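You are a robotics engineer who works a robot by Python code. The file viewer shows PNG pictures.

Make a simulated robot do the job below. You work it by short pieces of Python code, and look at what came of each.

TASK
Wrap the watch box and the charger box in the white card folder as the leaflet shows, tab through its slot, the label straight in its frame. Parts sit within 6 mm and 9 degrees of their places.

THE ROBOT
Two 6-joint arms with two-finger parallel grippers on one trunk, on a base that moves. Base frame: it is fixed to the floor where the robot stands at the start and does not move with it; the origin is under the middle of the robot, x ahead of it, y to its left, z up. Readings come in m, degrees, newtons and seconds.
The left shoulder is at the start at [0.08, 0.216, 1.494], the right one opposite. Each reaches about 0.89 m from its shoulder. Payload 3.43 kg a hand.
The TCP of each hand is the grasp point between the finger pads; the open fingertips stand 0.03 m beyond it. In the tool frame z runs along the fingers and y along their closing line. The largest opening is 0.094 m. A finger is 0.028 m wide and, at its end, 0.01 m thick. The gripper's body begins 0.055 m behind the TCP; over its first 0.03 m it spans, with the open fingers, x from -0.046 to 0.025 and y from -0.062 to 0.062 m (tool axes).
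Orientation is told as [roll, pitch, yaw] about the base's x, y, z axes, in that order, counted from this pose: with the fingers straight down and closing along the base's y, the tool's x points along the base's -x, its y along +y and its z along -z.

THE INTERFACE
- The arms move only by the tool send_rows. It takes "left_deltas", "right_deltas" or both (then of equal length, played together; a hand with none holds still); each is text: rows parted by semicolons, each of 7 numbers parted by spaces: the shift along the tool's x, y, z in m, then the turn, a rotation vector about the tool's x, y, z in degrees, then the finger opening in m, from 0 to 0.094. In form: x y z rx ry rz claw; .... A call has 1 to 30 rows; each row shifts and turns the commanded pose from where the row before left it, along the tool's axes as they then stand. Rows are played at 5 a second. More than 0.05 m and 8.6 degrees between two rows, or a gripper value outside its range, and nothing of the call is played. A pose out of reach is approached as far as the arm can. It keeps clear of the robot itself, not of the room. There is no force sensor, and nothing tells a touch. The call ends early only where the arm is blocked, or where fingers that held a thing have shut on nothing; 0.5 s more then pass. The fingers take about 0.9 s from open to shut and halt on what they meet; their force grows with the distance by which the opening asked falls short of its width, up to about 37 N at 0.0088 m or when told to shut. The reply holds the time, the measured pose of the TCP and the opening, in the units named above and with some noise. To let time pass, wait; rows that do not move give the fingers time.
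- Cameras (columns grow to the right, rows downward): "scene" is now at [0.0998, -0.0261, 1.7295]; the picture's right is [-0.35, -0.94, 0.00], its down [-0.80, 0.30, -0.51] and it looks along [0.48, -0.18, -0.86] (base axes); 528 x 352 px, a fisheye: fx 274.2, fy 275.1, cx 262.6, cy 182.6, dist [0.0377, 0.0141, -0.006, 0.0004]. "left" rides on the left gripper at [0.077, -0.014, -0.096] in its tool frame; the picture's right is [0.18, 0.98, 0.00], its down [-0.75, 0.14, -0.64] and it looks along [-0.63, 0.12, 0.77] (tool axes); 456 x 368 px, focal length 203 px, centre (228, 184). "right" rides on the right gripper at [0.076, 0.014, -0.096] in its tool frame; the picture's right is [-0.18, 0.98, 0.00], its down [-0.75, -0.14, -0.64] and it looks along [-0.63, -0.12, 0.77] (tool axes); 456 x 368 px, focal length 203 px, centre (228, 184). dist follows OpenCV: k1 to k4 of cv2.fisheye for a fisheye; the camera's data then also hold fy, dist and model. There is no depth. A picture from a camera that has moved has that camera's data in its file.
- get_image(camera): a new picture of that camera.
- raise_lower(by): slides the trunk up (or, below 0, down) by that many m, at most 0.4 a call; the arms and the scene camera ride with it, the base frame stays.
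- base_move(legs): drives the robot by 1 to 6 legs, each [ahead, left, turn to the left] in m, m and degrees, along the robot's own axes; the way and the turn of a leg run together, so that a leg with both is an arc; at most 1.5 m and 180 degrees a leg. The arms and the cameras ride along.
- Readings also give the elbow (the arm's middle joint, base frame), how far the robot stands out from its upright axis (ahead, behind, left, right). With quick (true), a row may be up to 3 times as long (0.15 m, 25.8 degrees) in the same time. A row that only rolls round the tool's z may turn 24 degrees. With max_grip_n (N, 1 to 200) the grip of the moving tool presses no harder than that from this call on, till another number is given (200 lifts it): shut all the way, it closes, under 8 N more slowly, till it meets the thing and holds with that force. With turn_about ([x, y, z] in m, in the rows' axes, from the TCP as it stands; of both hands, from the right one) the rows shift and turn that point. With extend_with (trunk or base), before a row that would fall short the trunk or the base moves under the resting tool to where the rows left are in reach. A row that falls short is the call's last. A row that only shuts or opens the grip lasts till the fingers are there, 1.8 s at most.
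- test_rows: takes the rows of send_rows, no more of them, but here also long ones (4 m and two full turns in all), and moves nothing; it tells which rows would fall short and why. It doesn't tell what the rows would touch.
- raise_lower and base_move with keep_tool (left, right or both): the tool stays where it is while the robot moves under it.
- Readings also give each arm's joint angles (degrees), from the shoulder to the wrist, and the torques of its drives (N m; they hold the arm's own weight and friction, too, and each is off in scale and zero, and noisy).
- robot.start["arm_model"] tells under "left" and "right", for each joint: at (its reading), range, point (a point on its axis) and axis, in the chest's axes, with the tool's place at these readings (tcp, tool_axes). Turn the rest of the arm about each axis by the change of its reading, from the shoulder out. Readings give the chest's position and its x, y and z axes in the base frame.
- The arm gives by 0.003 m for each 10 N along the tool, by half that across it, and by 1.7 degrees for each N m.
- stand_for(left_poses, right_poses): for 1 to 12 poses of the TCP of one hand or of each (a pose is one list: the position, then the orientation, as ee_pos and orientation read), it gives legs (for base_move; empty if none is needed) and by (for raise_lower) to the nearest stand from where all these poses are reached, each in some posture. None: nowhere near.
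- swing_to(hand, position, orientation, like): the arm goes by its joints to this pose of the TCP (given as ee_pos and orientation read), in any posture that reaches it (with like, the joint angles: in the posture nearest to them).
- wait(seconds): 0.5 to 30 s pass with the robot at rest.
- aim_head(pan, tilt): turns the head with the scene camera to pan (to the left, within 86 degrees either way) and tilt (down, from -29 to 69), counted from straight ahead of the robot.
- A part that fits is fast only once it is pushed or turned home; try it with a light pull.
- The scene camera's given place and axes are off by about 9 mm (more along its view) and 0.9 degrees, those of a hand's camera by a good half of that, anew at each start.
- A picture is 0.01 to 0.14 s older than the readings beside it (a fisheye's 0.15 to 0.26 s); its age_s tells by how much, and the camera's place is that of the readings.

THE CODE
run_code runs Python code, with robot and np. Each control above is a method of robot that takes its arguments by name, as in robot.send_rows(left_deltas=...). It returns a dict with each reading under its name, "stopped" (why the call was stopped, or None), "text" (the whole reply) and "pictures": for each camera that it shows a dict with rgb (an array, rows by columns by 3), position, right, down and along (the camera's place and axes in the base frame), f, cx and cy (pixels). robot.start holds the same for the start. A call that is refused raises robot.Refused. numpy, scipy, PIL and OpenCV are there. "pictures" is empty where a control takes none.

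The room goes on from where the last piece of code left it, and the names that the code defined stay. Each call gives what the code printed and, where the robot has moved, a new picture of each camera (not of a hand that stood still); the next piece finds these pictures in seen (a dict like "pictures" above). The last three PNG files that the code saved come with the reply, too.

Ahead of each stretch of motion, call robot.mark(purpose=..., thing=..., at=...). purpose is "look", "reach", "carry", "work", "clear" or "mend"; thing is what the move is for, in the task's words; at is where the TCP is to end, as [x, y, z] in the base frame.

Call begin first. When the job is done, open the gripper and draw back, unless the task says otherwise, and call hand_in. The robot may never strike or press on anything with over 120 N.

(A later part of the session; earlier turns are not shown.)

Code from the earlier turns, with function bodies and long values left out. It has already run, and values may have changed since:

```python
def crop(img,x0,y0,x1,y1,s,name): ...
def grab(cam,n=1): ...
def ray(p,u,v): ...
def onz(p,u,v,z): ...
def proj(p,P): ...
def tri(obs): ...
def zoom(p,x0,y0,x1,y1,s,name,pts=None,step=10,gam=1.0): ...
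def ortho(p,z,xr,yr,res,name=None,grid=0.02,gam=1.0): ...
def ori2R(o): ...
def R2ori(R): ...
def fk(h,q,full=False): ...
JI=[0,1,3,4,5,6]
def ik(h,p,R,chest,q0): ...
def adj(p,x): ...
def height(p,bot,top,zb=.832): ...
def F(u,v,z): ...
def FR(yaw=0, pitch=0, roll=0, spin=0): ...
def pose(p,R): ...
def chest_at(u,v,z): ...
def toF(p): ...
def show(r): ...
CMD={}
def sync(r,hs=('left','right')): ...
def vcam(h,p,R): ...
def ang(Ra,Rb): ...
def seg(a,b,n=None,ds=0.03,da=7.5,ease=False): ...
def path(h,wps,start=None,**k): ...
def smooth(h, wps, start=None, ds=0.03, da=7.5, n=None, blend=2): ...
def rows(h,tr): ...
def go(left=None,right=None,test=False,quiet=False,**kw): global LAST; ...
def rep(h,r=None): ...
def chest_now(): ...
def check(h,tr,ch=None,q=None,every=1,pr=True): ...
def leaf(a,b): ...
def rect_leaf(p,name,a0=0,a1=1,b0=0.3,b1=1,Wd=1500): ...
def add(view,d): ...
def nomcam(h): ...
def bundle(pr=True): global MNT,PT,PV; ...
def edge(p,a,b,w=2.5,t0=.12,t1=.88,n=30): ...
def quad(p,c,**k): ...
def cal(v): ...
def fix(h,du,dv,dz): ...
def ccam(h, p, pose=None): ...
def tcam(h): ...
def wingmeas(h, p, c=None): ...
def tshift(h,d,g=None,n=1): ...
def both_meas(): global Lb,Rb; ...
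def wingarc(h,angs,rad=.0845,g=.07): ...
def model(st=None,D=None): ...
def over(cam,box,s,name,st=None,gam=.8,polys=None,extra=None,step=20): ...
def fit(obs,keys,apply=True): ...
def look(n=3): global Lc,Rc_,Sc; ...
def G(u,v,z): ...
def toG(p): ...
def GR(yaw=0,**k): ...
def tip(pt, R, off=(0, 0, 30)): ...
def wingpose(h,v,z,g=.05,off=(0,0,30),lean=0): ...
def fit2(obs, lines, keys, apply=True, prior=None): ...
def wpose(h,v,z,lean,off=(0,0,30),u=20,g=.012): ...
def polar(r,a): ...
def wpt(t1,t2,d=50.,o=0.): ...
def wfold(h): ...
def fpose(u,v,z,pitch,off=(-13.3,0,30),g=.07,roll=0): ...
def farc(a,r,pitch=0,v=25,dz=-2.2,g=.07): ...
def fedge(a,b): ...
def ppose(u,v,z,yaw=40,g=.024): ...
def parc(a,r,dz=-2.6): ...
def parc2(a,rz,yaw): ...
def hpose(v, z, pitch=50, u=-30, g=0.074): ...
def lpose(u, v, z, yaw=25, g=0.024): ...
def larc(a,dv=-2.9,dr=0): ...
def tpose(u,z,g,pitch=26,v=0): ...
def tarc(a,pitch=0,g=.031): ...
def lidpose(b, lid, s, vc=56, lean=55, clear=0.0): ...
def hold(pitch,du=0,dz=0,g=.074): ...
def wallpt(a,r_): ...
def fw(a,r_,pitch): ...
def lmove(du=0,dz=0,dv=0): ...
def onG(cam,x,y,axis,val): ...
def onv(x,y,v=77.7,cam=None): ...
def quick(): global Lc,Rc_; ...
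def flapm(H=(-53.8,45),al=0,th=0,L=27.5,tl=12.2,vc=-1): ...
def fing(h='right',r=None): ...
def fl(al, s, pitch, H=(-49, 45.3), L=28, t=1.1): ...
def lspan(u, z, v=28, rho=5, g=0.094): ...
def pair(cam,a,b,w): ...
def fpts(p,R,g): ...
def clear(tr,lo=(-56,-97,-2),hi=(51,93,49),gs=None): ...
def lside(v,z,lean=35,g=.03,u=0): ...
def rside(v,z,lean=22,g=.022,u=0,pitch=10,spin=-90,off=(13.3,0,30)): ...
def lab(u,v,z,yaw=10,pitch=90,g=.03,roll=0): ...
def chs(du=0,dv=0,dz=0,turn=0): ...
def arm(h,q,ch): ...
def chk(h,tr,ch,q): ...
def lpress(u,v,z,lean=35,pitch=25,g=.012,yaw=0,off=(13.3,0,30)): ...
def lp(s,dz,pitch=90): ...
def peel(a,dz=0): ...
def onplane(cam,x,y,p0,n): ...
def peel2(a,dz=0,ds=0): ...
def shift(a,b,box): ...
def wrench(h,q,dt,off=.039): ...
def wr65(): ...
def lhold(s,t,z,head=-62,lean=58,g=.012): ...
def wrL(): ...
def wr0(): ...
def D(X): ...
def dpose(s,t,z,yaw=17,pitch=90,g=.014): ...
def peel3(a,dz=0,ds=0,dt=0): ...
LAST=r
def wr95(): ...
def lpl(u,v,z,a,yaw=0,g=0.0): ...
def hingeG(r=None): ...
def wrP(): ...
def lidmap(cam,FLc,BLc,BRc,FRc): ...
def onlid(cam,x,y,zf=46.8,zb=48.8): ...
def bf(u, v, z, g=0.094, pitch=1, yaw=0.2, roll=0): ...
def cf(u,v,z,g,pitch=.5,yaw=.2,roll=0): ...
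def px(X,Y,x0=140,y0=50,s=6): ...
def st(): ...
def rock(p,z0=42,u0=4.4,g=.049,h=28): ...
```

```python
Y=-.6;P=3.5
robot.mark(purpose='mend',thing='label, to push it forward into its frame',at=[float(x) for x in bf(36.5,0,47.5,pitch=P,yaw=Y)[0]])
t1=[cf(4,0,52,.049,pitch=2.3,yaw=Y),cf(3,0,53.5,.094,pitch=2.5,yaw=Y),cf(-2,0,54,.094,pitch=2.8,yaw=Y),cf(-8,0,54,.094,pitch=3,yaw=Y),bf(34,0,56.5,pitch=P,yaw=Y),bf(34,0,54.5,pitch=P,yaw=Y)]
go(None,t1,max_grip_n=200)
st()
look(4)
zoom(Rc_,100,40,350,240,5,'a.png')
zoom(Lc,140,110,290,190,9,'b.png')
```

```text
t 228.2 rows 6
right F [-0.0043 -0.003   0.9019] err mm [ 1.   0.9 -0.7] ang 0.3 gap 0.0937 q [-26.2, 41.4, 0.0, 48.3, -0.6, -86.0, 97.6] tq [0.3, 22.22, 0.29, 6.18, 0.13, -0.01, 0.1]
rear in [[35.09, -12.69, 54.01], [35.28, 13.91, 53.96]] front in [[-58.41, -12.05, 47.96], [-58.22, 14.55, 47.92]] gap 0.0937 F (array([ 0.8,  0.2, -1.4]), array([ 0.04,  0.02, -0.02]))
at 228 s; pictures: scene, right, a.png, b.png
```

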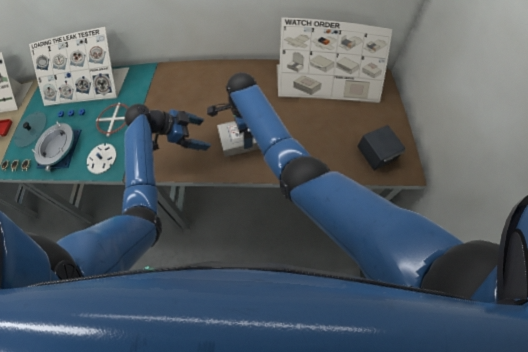

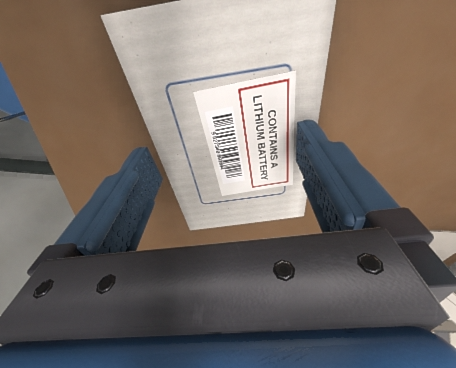

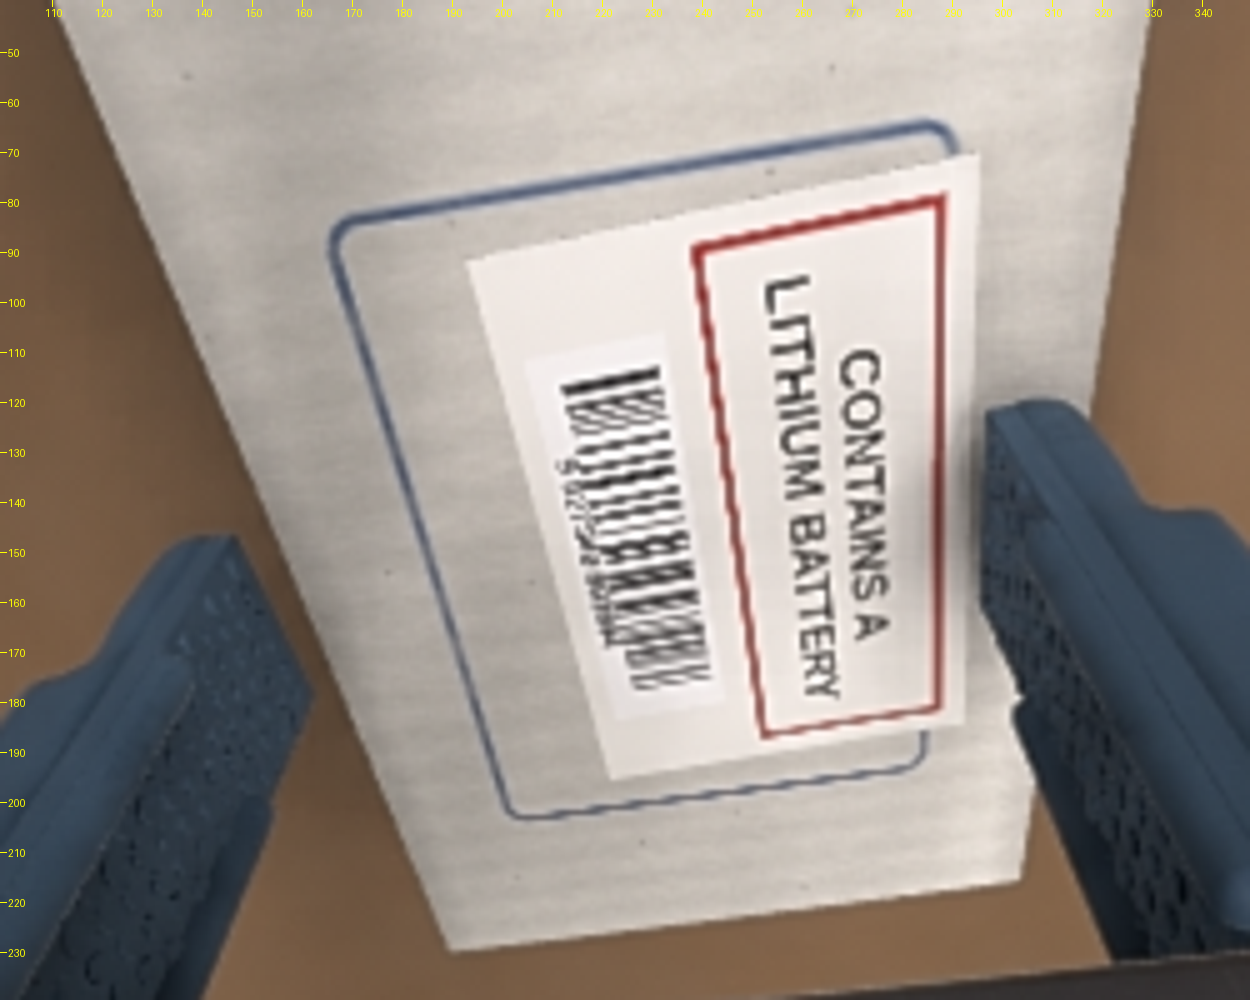

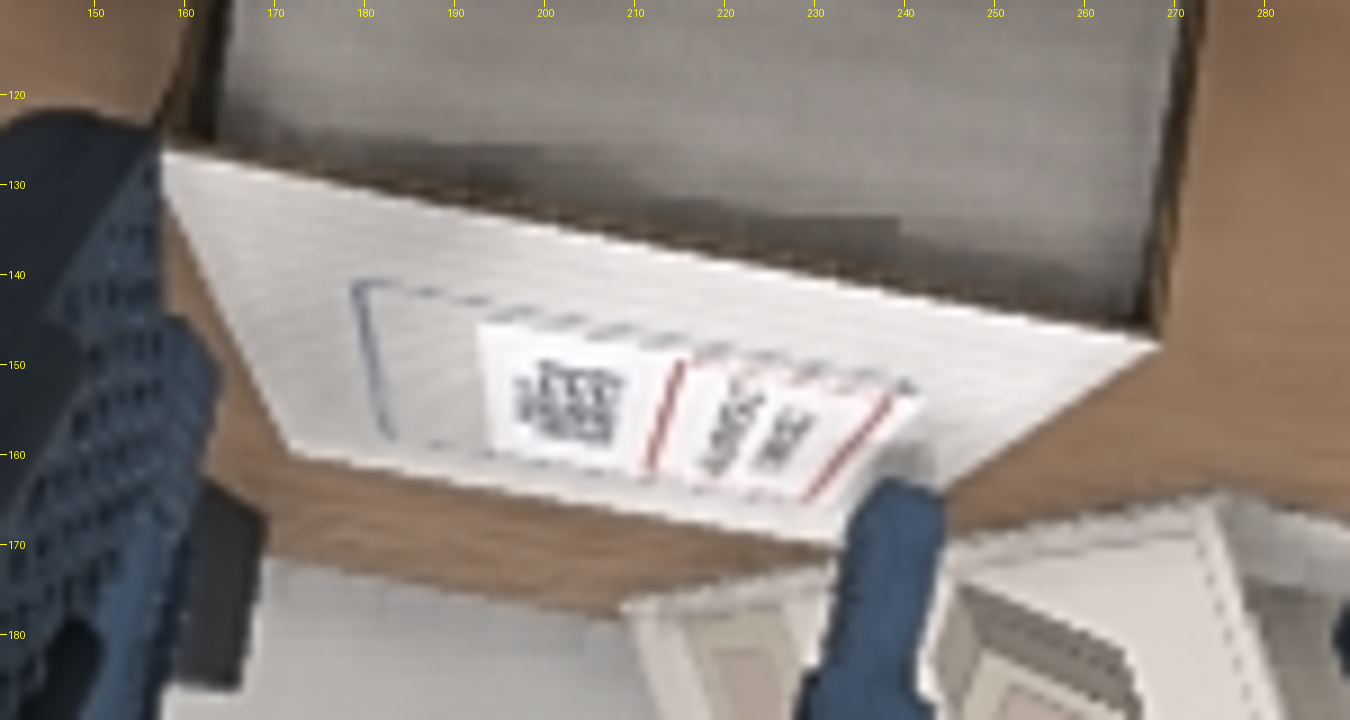

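```python
go(None,[bf(u,0,z,pitch=P,yaw=Y) for u,z in((34.3,52),(35.3,50),(35.5,48),(35.5,46.3))],quiet=True)
st()
look(4)
zoom(Rc_,100,40,350,240,5,'a.png')
zoom(Lc,140,110,290,190,9,'b.png')
```

```text
rear in [[36.27, -12.76, 47.85], [36.5, 13.84, 47.8]] front in [[-56.7, -11.96, 41.35], [-56.47, 14.64, 41.3]] gap 0.0932 F (array([ 2.6,  0.1, -6. ]), array([ 0.04,  0.01, -0.01]))
at 229 s; pictures: scene, right, a.png, b.png
```

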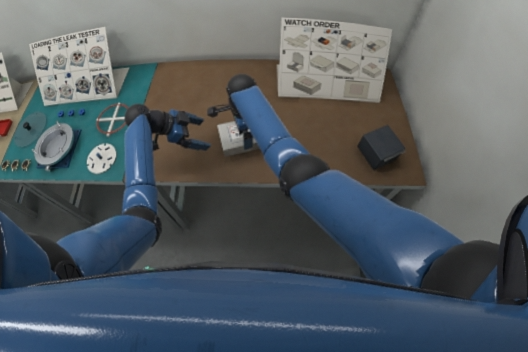

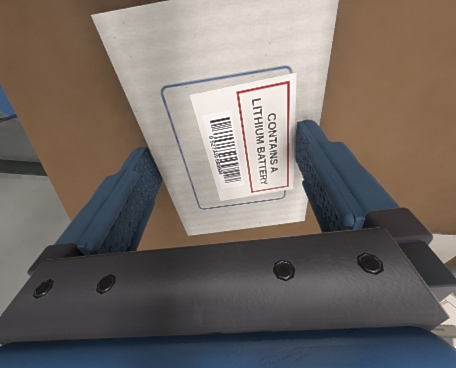

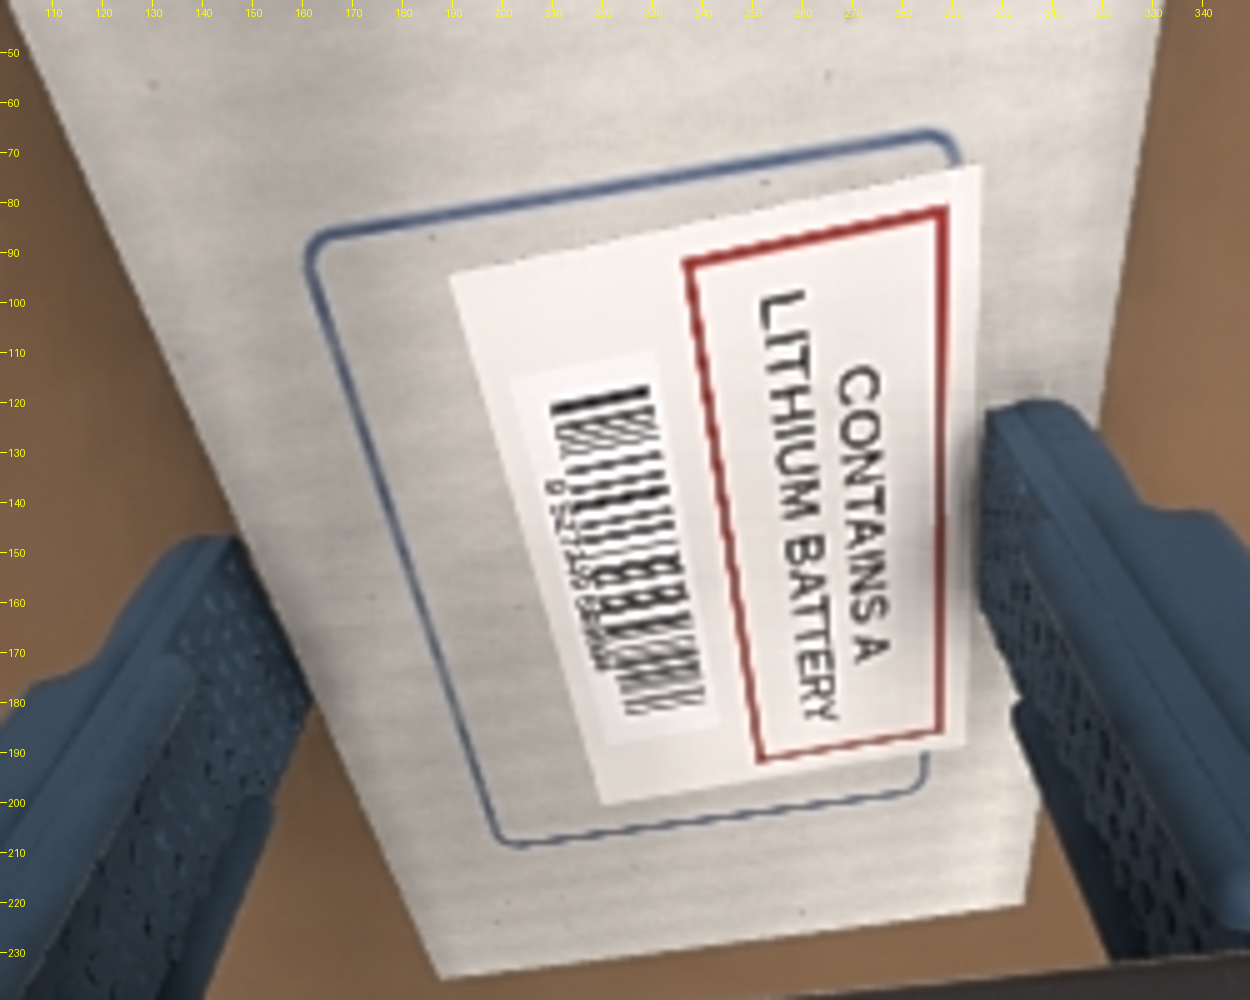

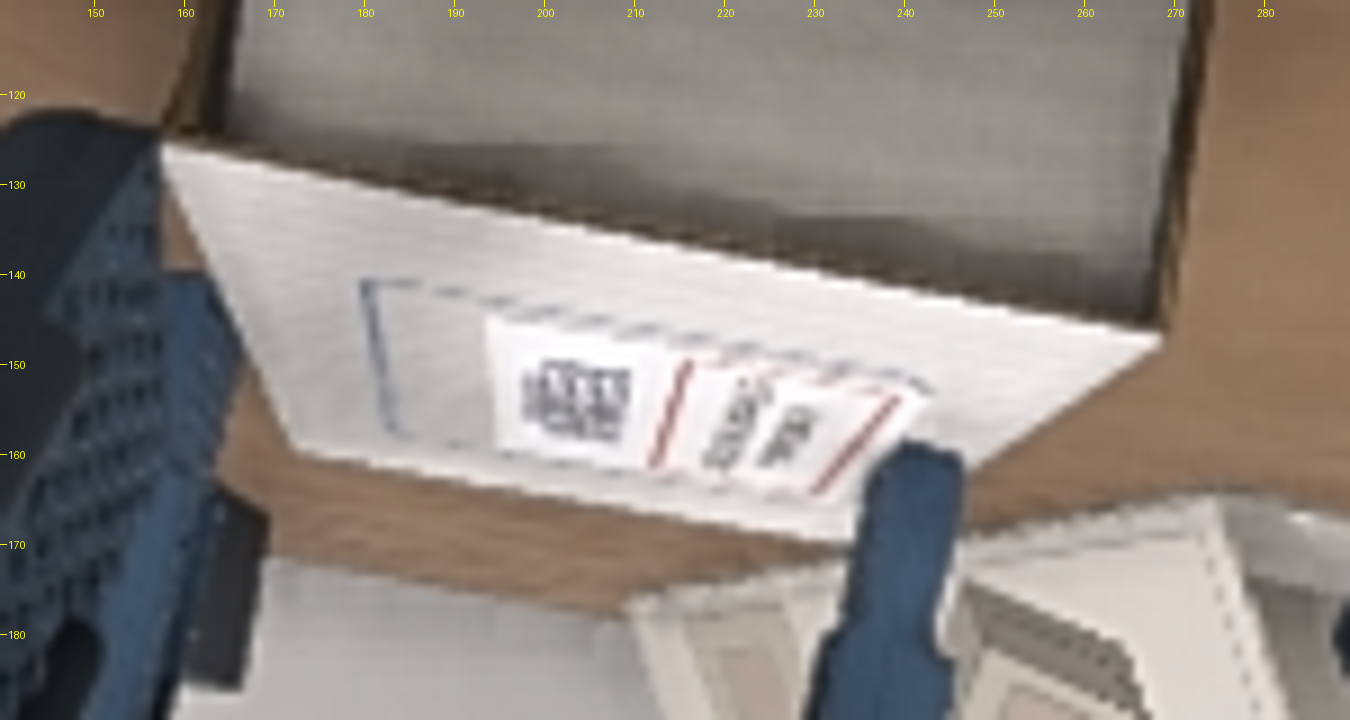

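```python
p0,Rq,_=CMD['right'];R0=Rc_;L0=Lc
go(None,[(p0,Rq,.082)]*3,max_grip_n=12,quiet=True)
st()
look(4)
zoom(Rc_,100,40,350,240,5,'a.png')
zoom(Lc,140,110,290,190,9,'b.png')
```

```text
rear in [[36.02, -12.48, 47.87], [36.25, 14.12, 47.92]] front in [[-55.11, -11.68, 40.86], [-54.88, 14.92, 40.91]] gap 0.0914 F (array([ 0.7,  0.6, -4.8]), array([ 0.12, -0.03, -0.  ]))
at 239 s; pictures: scene, a.png, b.png
```

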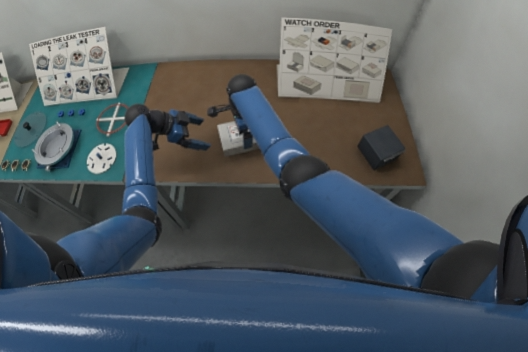

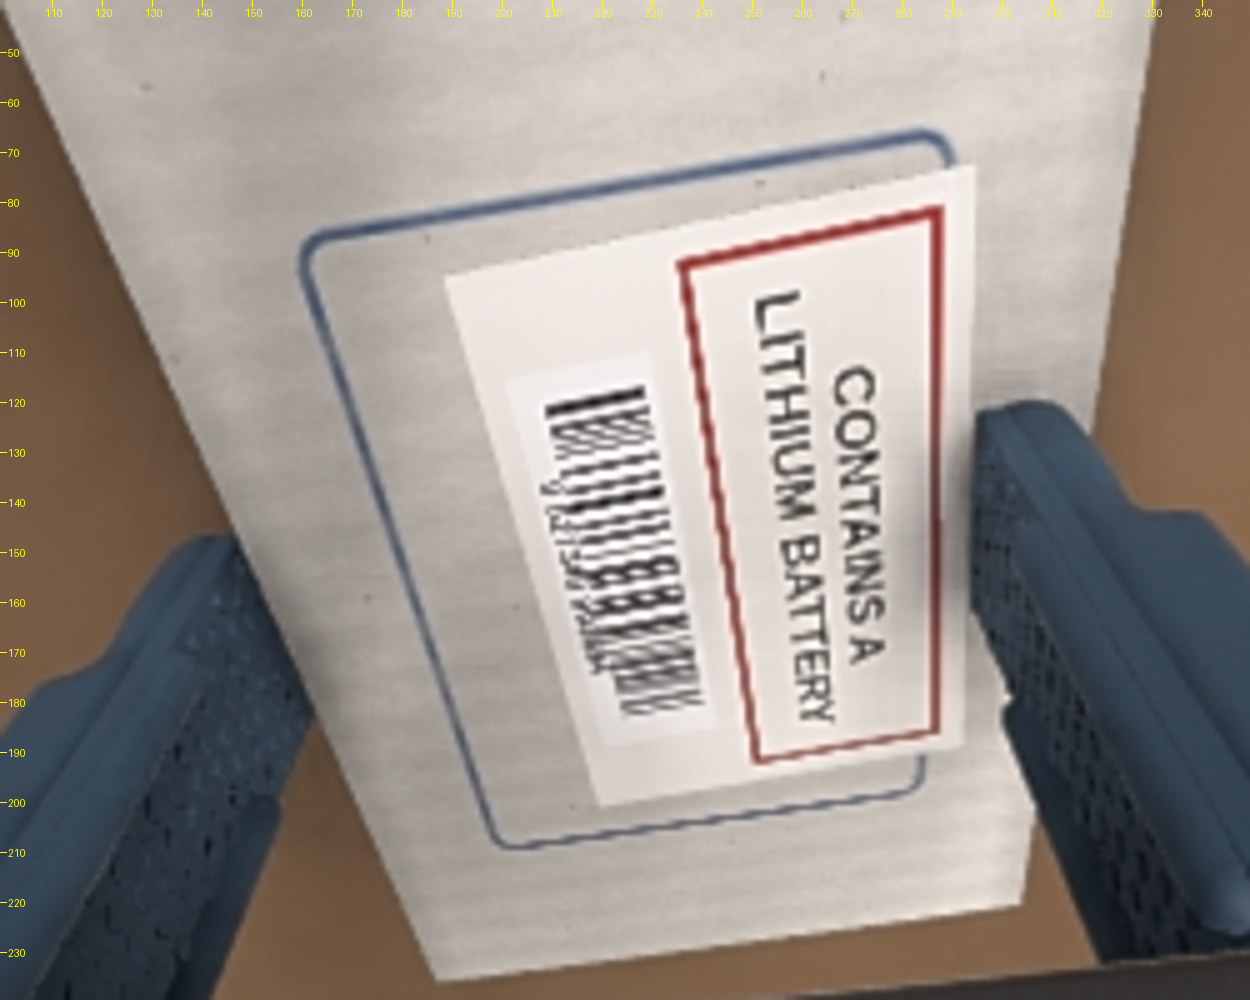

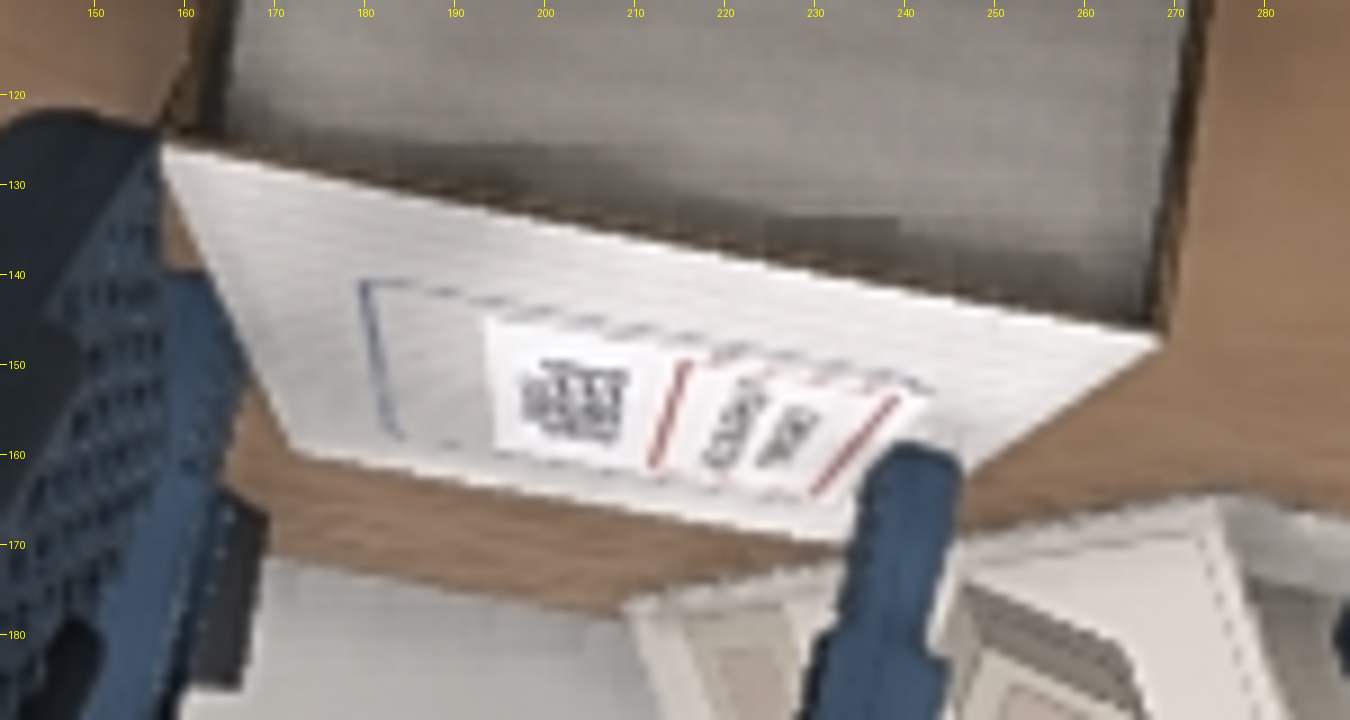

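```python
def lh(z,v=42,u=50,lean=60): return wpose('left',v,z,lean,off=(13.3,0,30),u=u,g=0.0)
TL=smooth('left',[lh(58,50),lh(53)],ds=.02,blend=2)
check('left',TL+[lh(42)]);go(TL+[lh(42)],None,test=True)
p,R,_=lh(48);print('cam',toG(p+R@[.077,-.014,-.096]),'block',toG(p+R@[-.046,0,-.055]),toG(p+R@[-.046,0,-.12]),'body',[toG(p+R@[-.025,y,-.055]) for y in(.062,-.062)])
p,R,_=CMD['right'];print('rcam',toG(p+R@[.076,.014,-.096]))
```

```text
left n 7 maxerr 0.0 at 1 min [  8.  22.   0.  42.  46. -88. -98.] max [ 13.  33.   0.  72.  63. -73. -83.] step 7.0
every row is in reach
cam [ 35.9933 182.9685  55.8342] block [ 49.9979  85.9622 141.8553] [ 49.9952 142.2538 174.3553] body [array([111.9974,  96.4651, 123.6688]), array([-12.0026,  96.4592, 123.6688])]
rcam [ -4.3361  76.4194 170.0504]
at 241 s; pictures: scene
```

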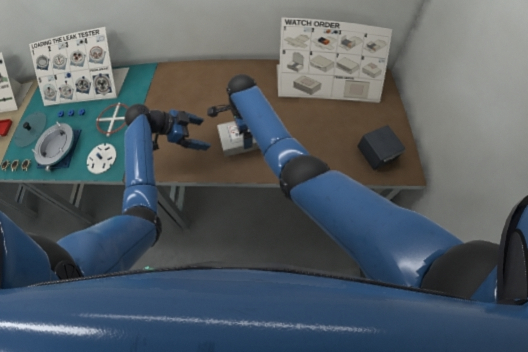

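```python
robot.mark(purpose='mend',thing='folder, held down while the label is peeled',at=[float(x) for x in lh(47)[0]])
go(TL,None,max_grip_n=200)
FREEL=np.array(LAST['left_joint torques'])[JI]
def wL(): return wrench('left',LAST['left_joint angles'],np.array(LAST['left_joint torques'])[JI]-FREEL,off=.03)
def stl():
    p=np.array(LAST['left_ee_pos']);R=ori2R(LAST['left_orientation']);print('left corner',toG(p+R@[.0133,0,.03]).round(1),wL())
stl();st()
look(1)
zoom(Rc_,100,0,400,240,4,'a.png')
zoom(Lc,80,60,320,200,6,'b.png')
```

```text
t 242.9 rows 6
left F [0.0353 0.0769 0.9021] err mm [-0.7  2.1  1.6] ang 0.56 gap 0.0003 q [8.6, 31.7, 0.0, 46.6, 62.2, -75.4, -95.4] tq [0.99, 18.4, -0.39, 7.46, 1.27, -0.03, 0.06]
left corner [50.  44.  54.8] (array([0., 0., 0.]), array([0., 0., 0.]))
rear in [[36.07, -12.4, 47.87], [36.3, 14.2, 47.92]] front in [[-55.05, -11.59, 40.86], [-54.82, 15.01, 40.91]] gap 0.0914 F (array([ 0.1,  0.5, -3.9]), array([ 0.12, -0.04,  0.05]))
at 244 s; pictures: scene, left, a.png, b.png
```

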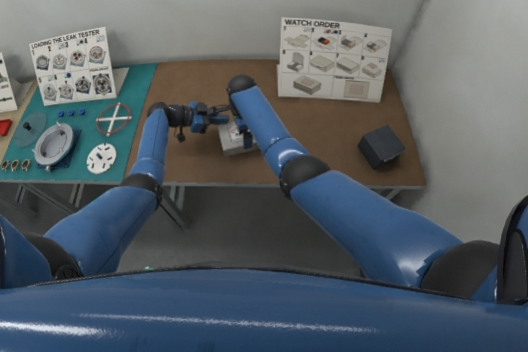

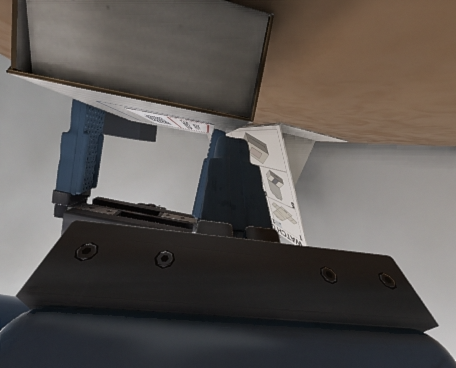

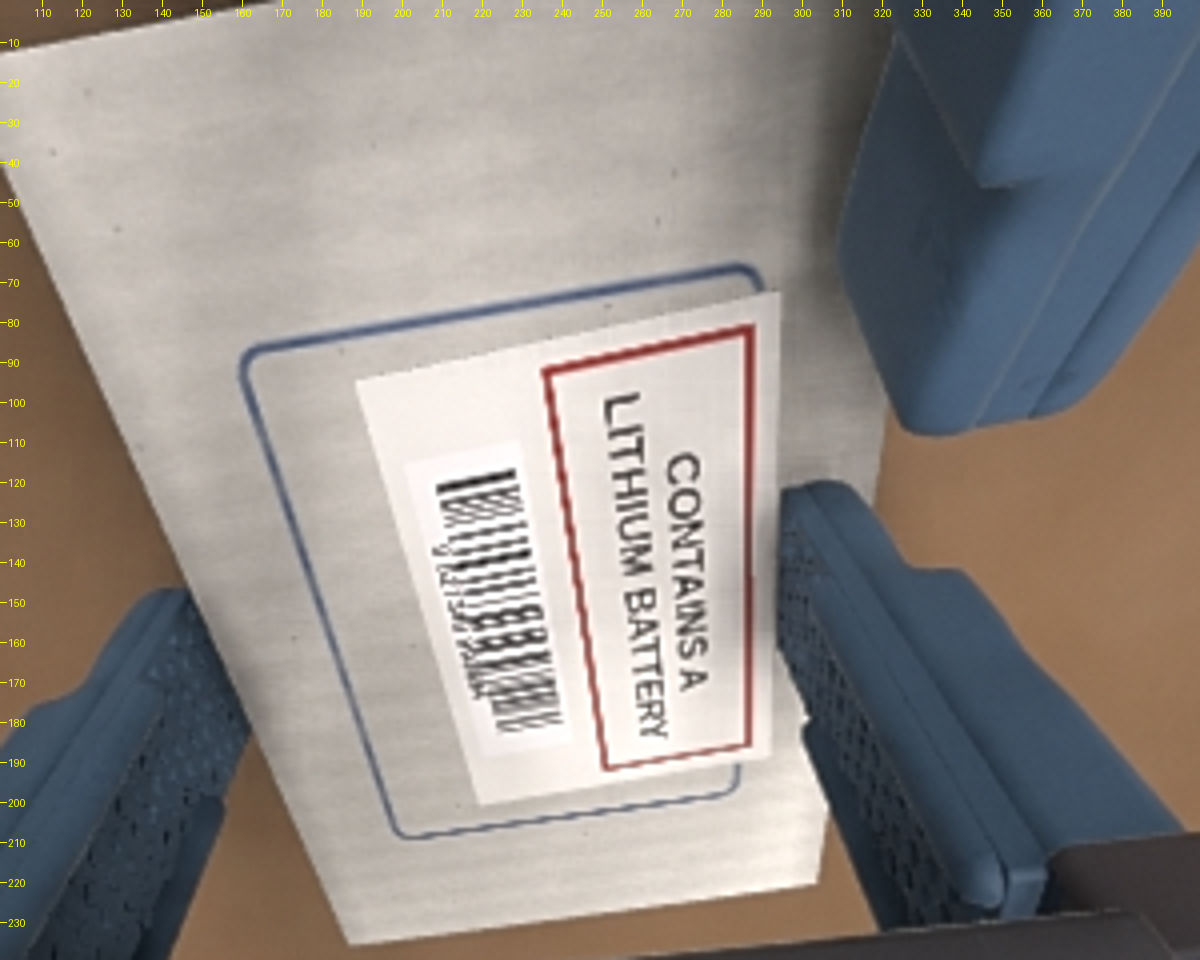

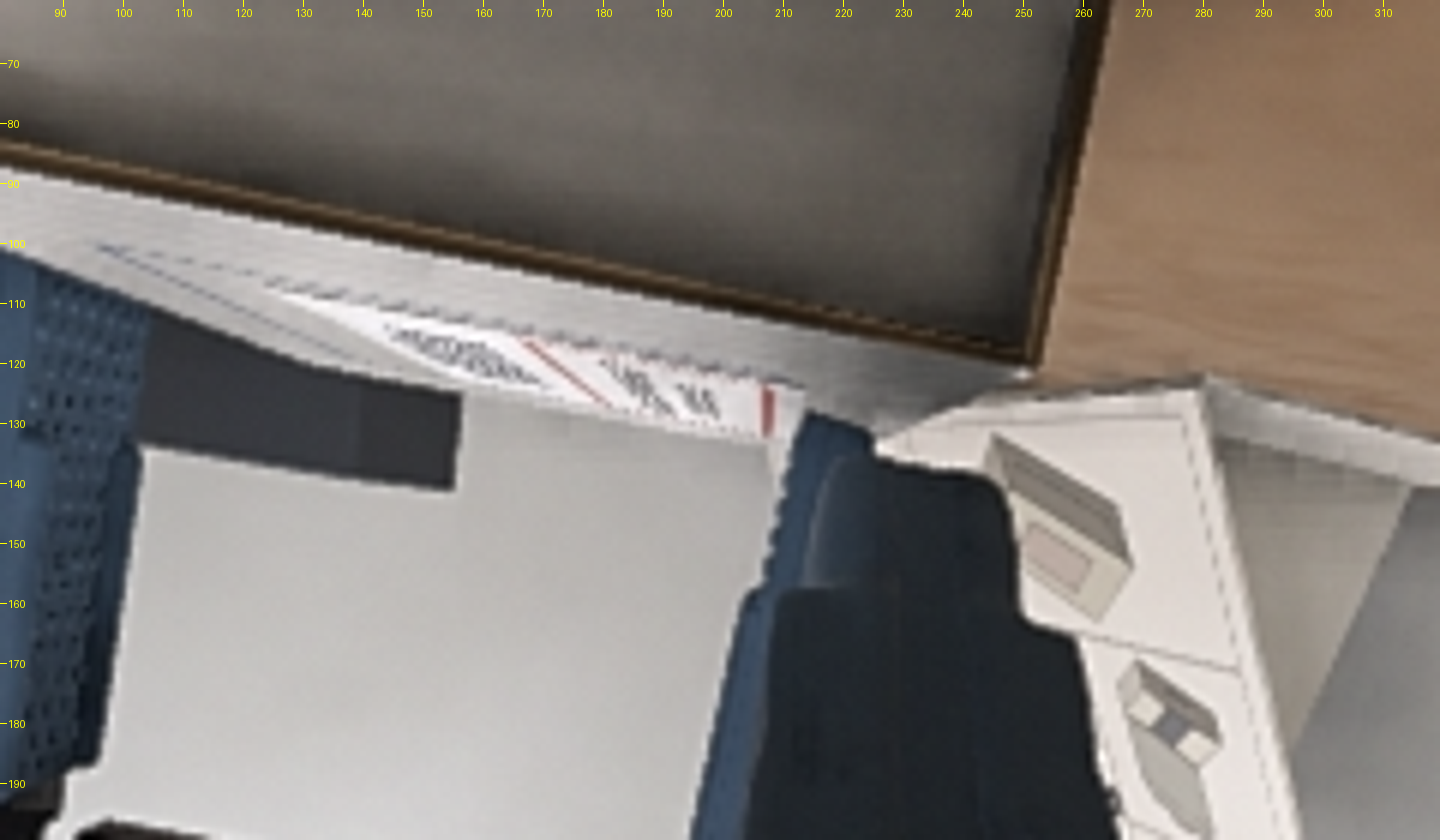

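```python
go([lh(z,v=41,u=49.5) for z in(49.5,46.5,44,42)],None,quiet=True)
stl();st()
go(None,[(p0+np.array([0,0,-.0002]),Rq,.082)],max_grip_n=17,quiet=True)
st()
quick()
zoom(Rc_,100,0,400,240,4,'a.png')
zoom(Lc,140,95,260,160,11,'b.png')
```

```text
left corner [50.6 43.  49.3] (array([-0.4,  0.2, -9.7]), array([ 0.04, -0.05,  0.01]))
rear in [[35.7, -12.13, 48.18], [35.93, 14.47, 48.22]] front in [[-55.53, -11.33, 41.16], [-55.3, 15.27, 41.2]] gap 0.0915 F (array([-0.8,  1.1, -4.8]), array([0.02, 0.02, 0.  ]))
rear in [[35.6, -12.17, 48.15], [35.83, 14.43, 48.24]] front in [[-55.53, -11.35, 41.14], [-55.3, 15.25, 41.23]] gap 0.0914 F (array([-1.9, -0.6, -3.9]), array([ 0.14, -0.01,  0.03]))
at 249 s; pictures: scene, left, a.png, b.png
```

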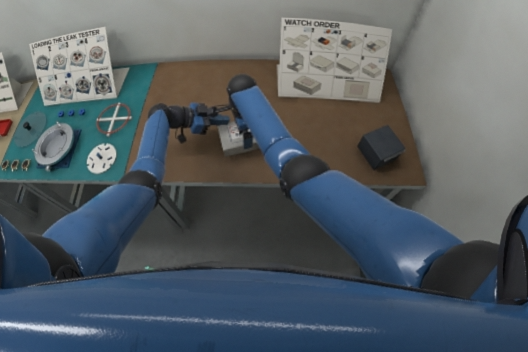

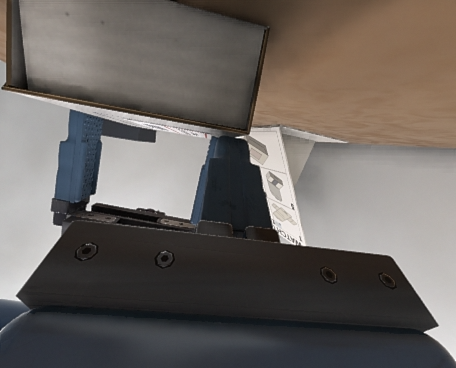

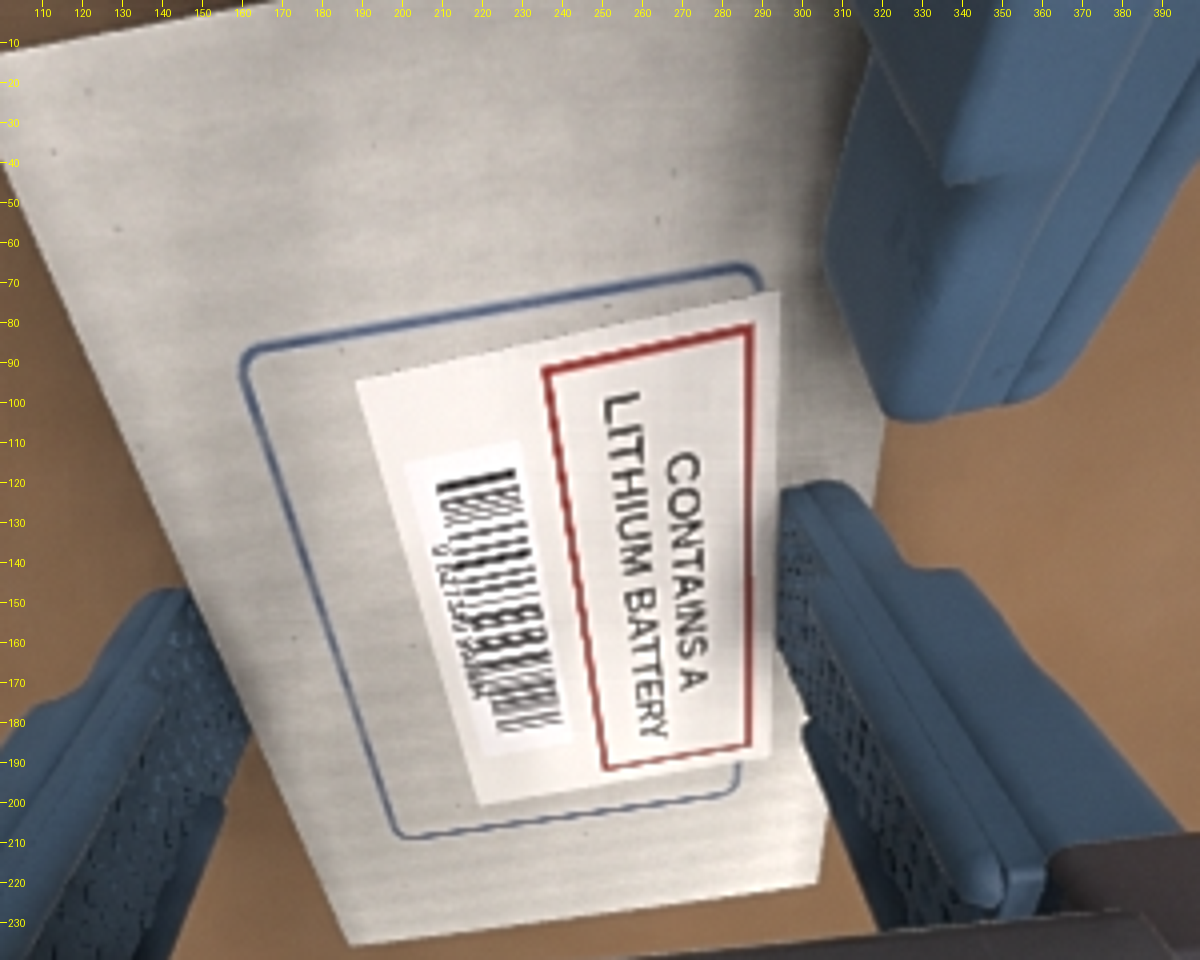

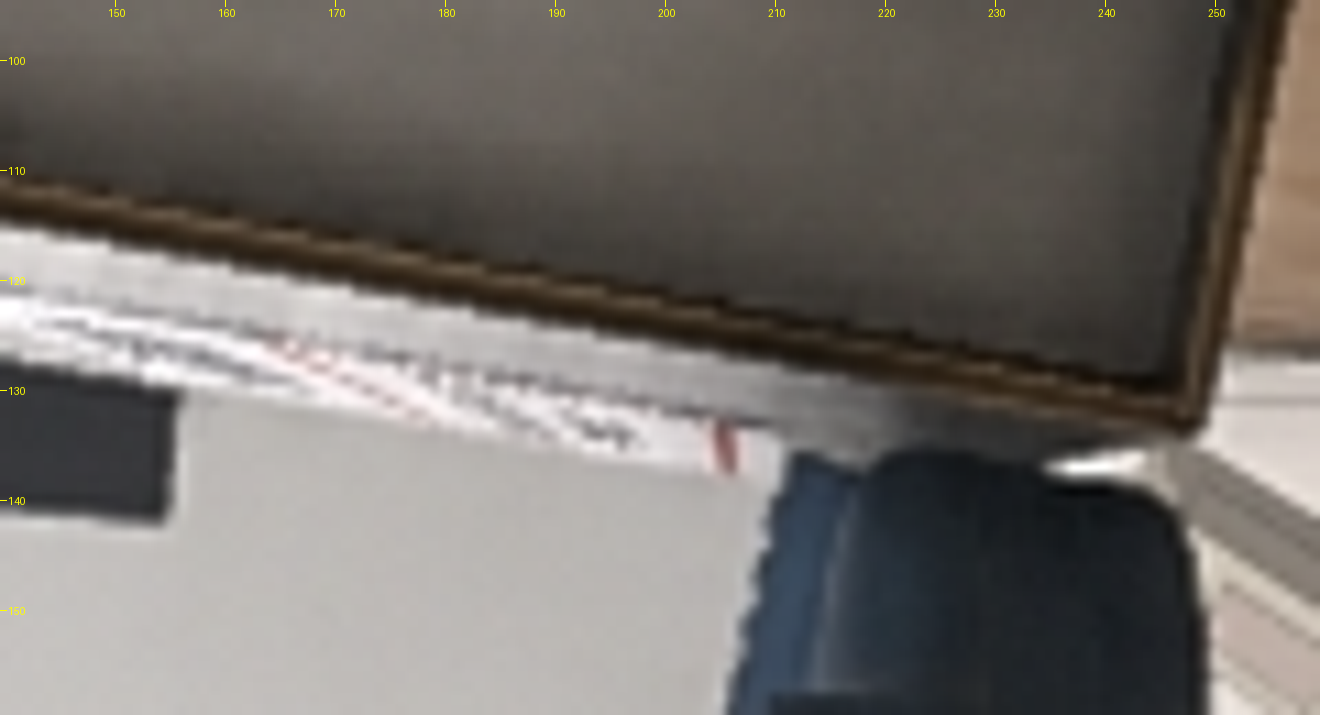

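```python
go([lh(z,v=41,u=49.5) for z in(40,38.5)],None,quiet=True)
stl()
go(None,[(p0+np.array([0,0,-.0004]),Rq,.082)],max_grip_n=25,quiet=True)
st()
quick()
zoom(Rc_,100,0,400,240,4,'a.png')
zoom(Lc,140,95,260,160,11,'b.png')
```

```text
left corner [50.2 43.4 48.5] (array([ -0.5,   0.4, -15.4]), array([-0.02, -0.03, -0.  ]))
rear in [[35.12, -12.36, 48.11], [35.39, 14.24, 48.11]] front in [[-55.92, -11.4, 41.26], [-55.64, 15.2, 41.26]] gap 0.0913 F (array([-3.3, -0.4, -2.6]), array([ 0.15, -0.05,  0.08]))
at 253 s; pictures: scene, a.png, b.png
```

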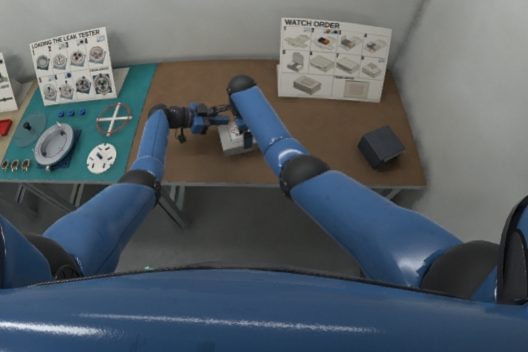

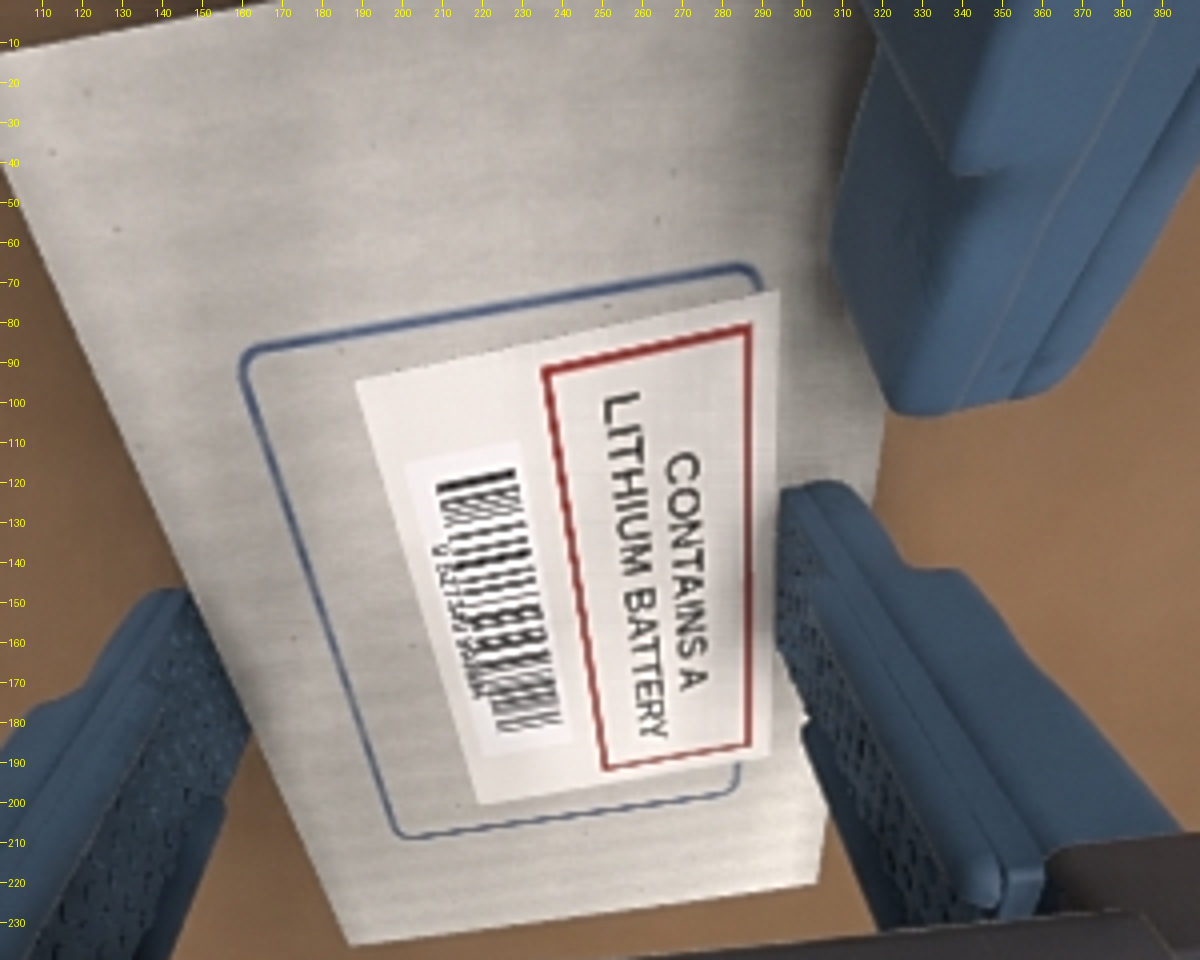

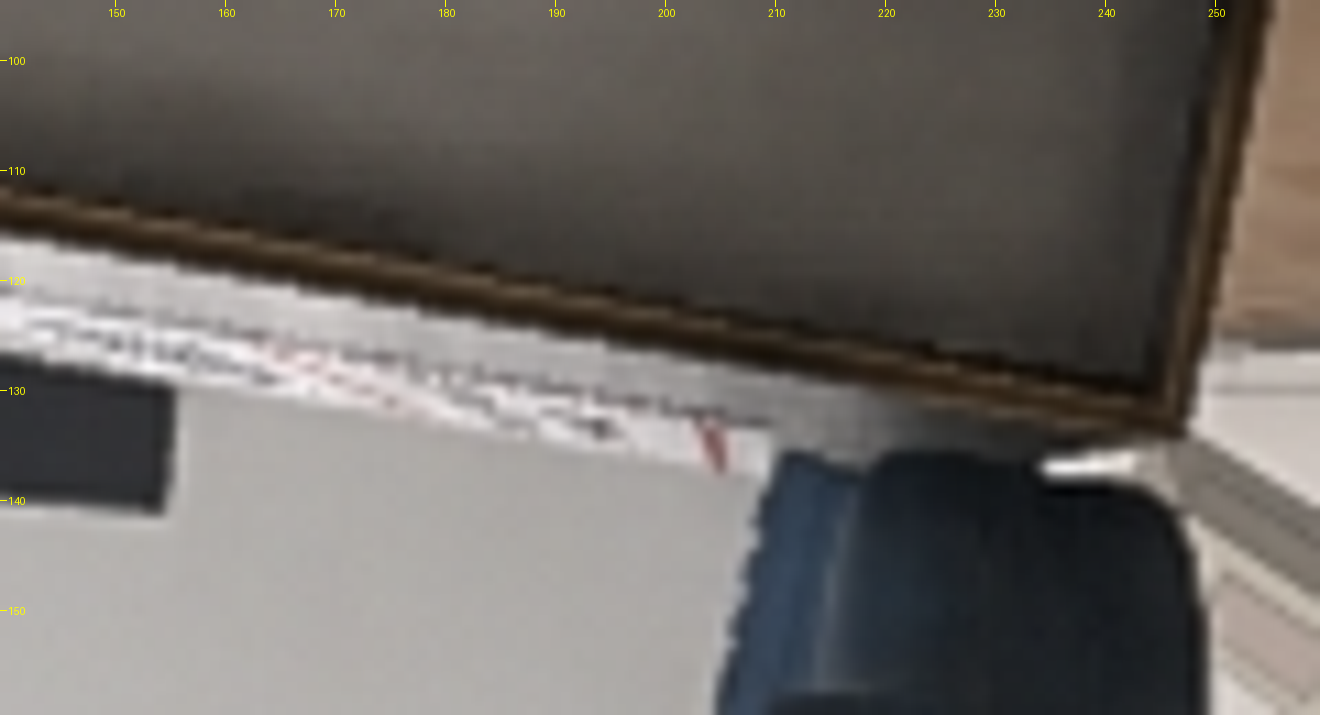

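```python
C0=toG(CMD['right'][0]+CMD['right'][1]@[0,0,.03]);print(C0)
def rk(p,dz=0,du=0,g=.082): return cf(C0[0]+du,C0[1],C0[2]+dz,g,pitch=p,yaw=Y)
robot.mark(purpose='mend',thing='label, to peel its back edge up',at=[float(x) for x in rk(6.6,1.5)[0]])
go(None,[rk(4.6,.4,.6),rk(6.4,1.2,1)],max_grip_n=25,quiet=True)
st();stl()
quick()
zoom(Rc_,100,0,400,240,4,'a.png')
zoom(Lc,140,95,260,160,11,'b.png')
```

```text
[-11.4098   0.489   43.0307]
rear in [[26.19, -13.04, 49.1], [26.56, 13.56, 49.06]] front in [[-55.69, -11.91, 39.92], [-55.32, 14.69, 39.87]] gap 0.0824 F (array([ 5.9, -0.8, -3.3]), array([0.02, 0.03, 0.11]))
left corner [49.7 42.8 48.5] (array([ -0.3,  -0.2, -15. ]), array([ 0.01, -0.01, -0.03]))
at 254 s; pictures: scene, right, a.png, b.png
```

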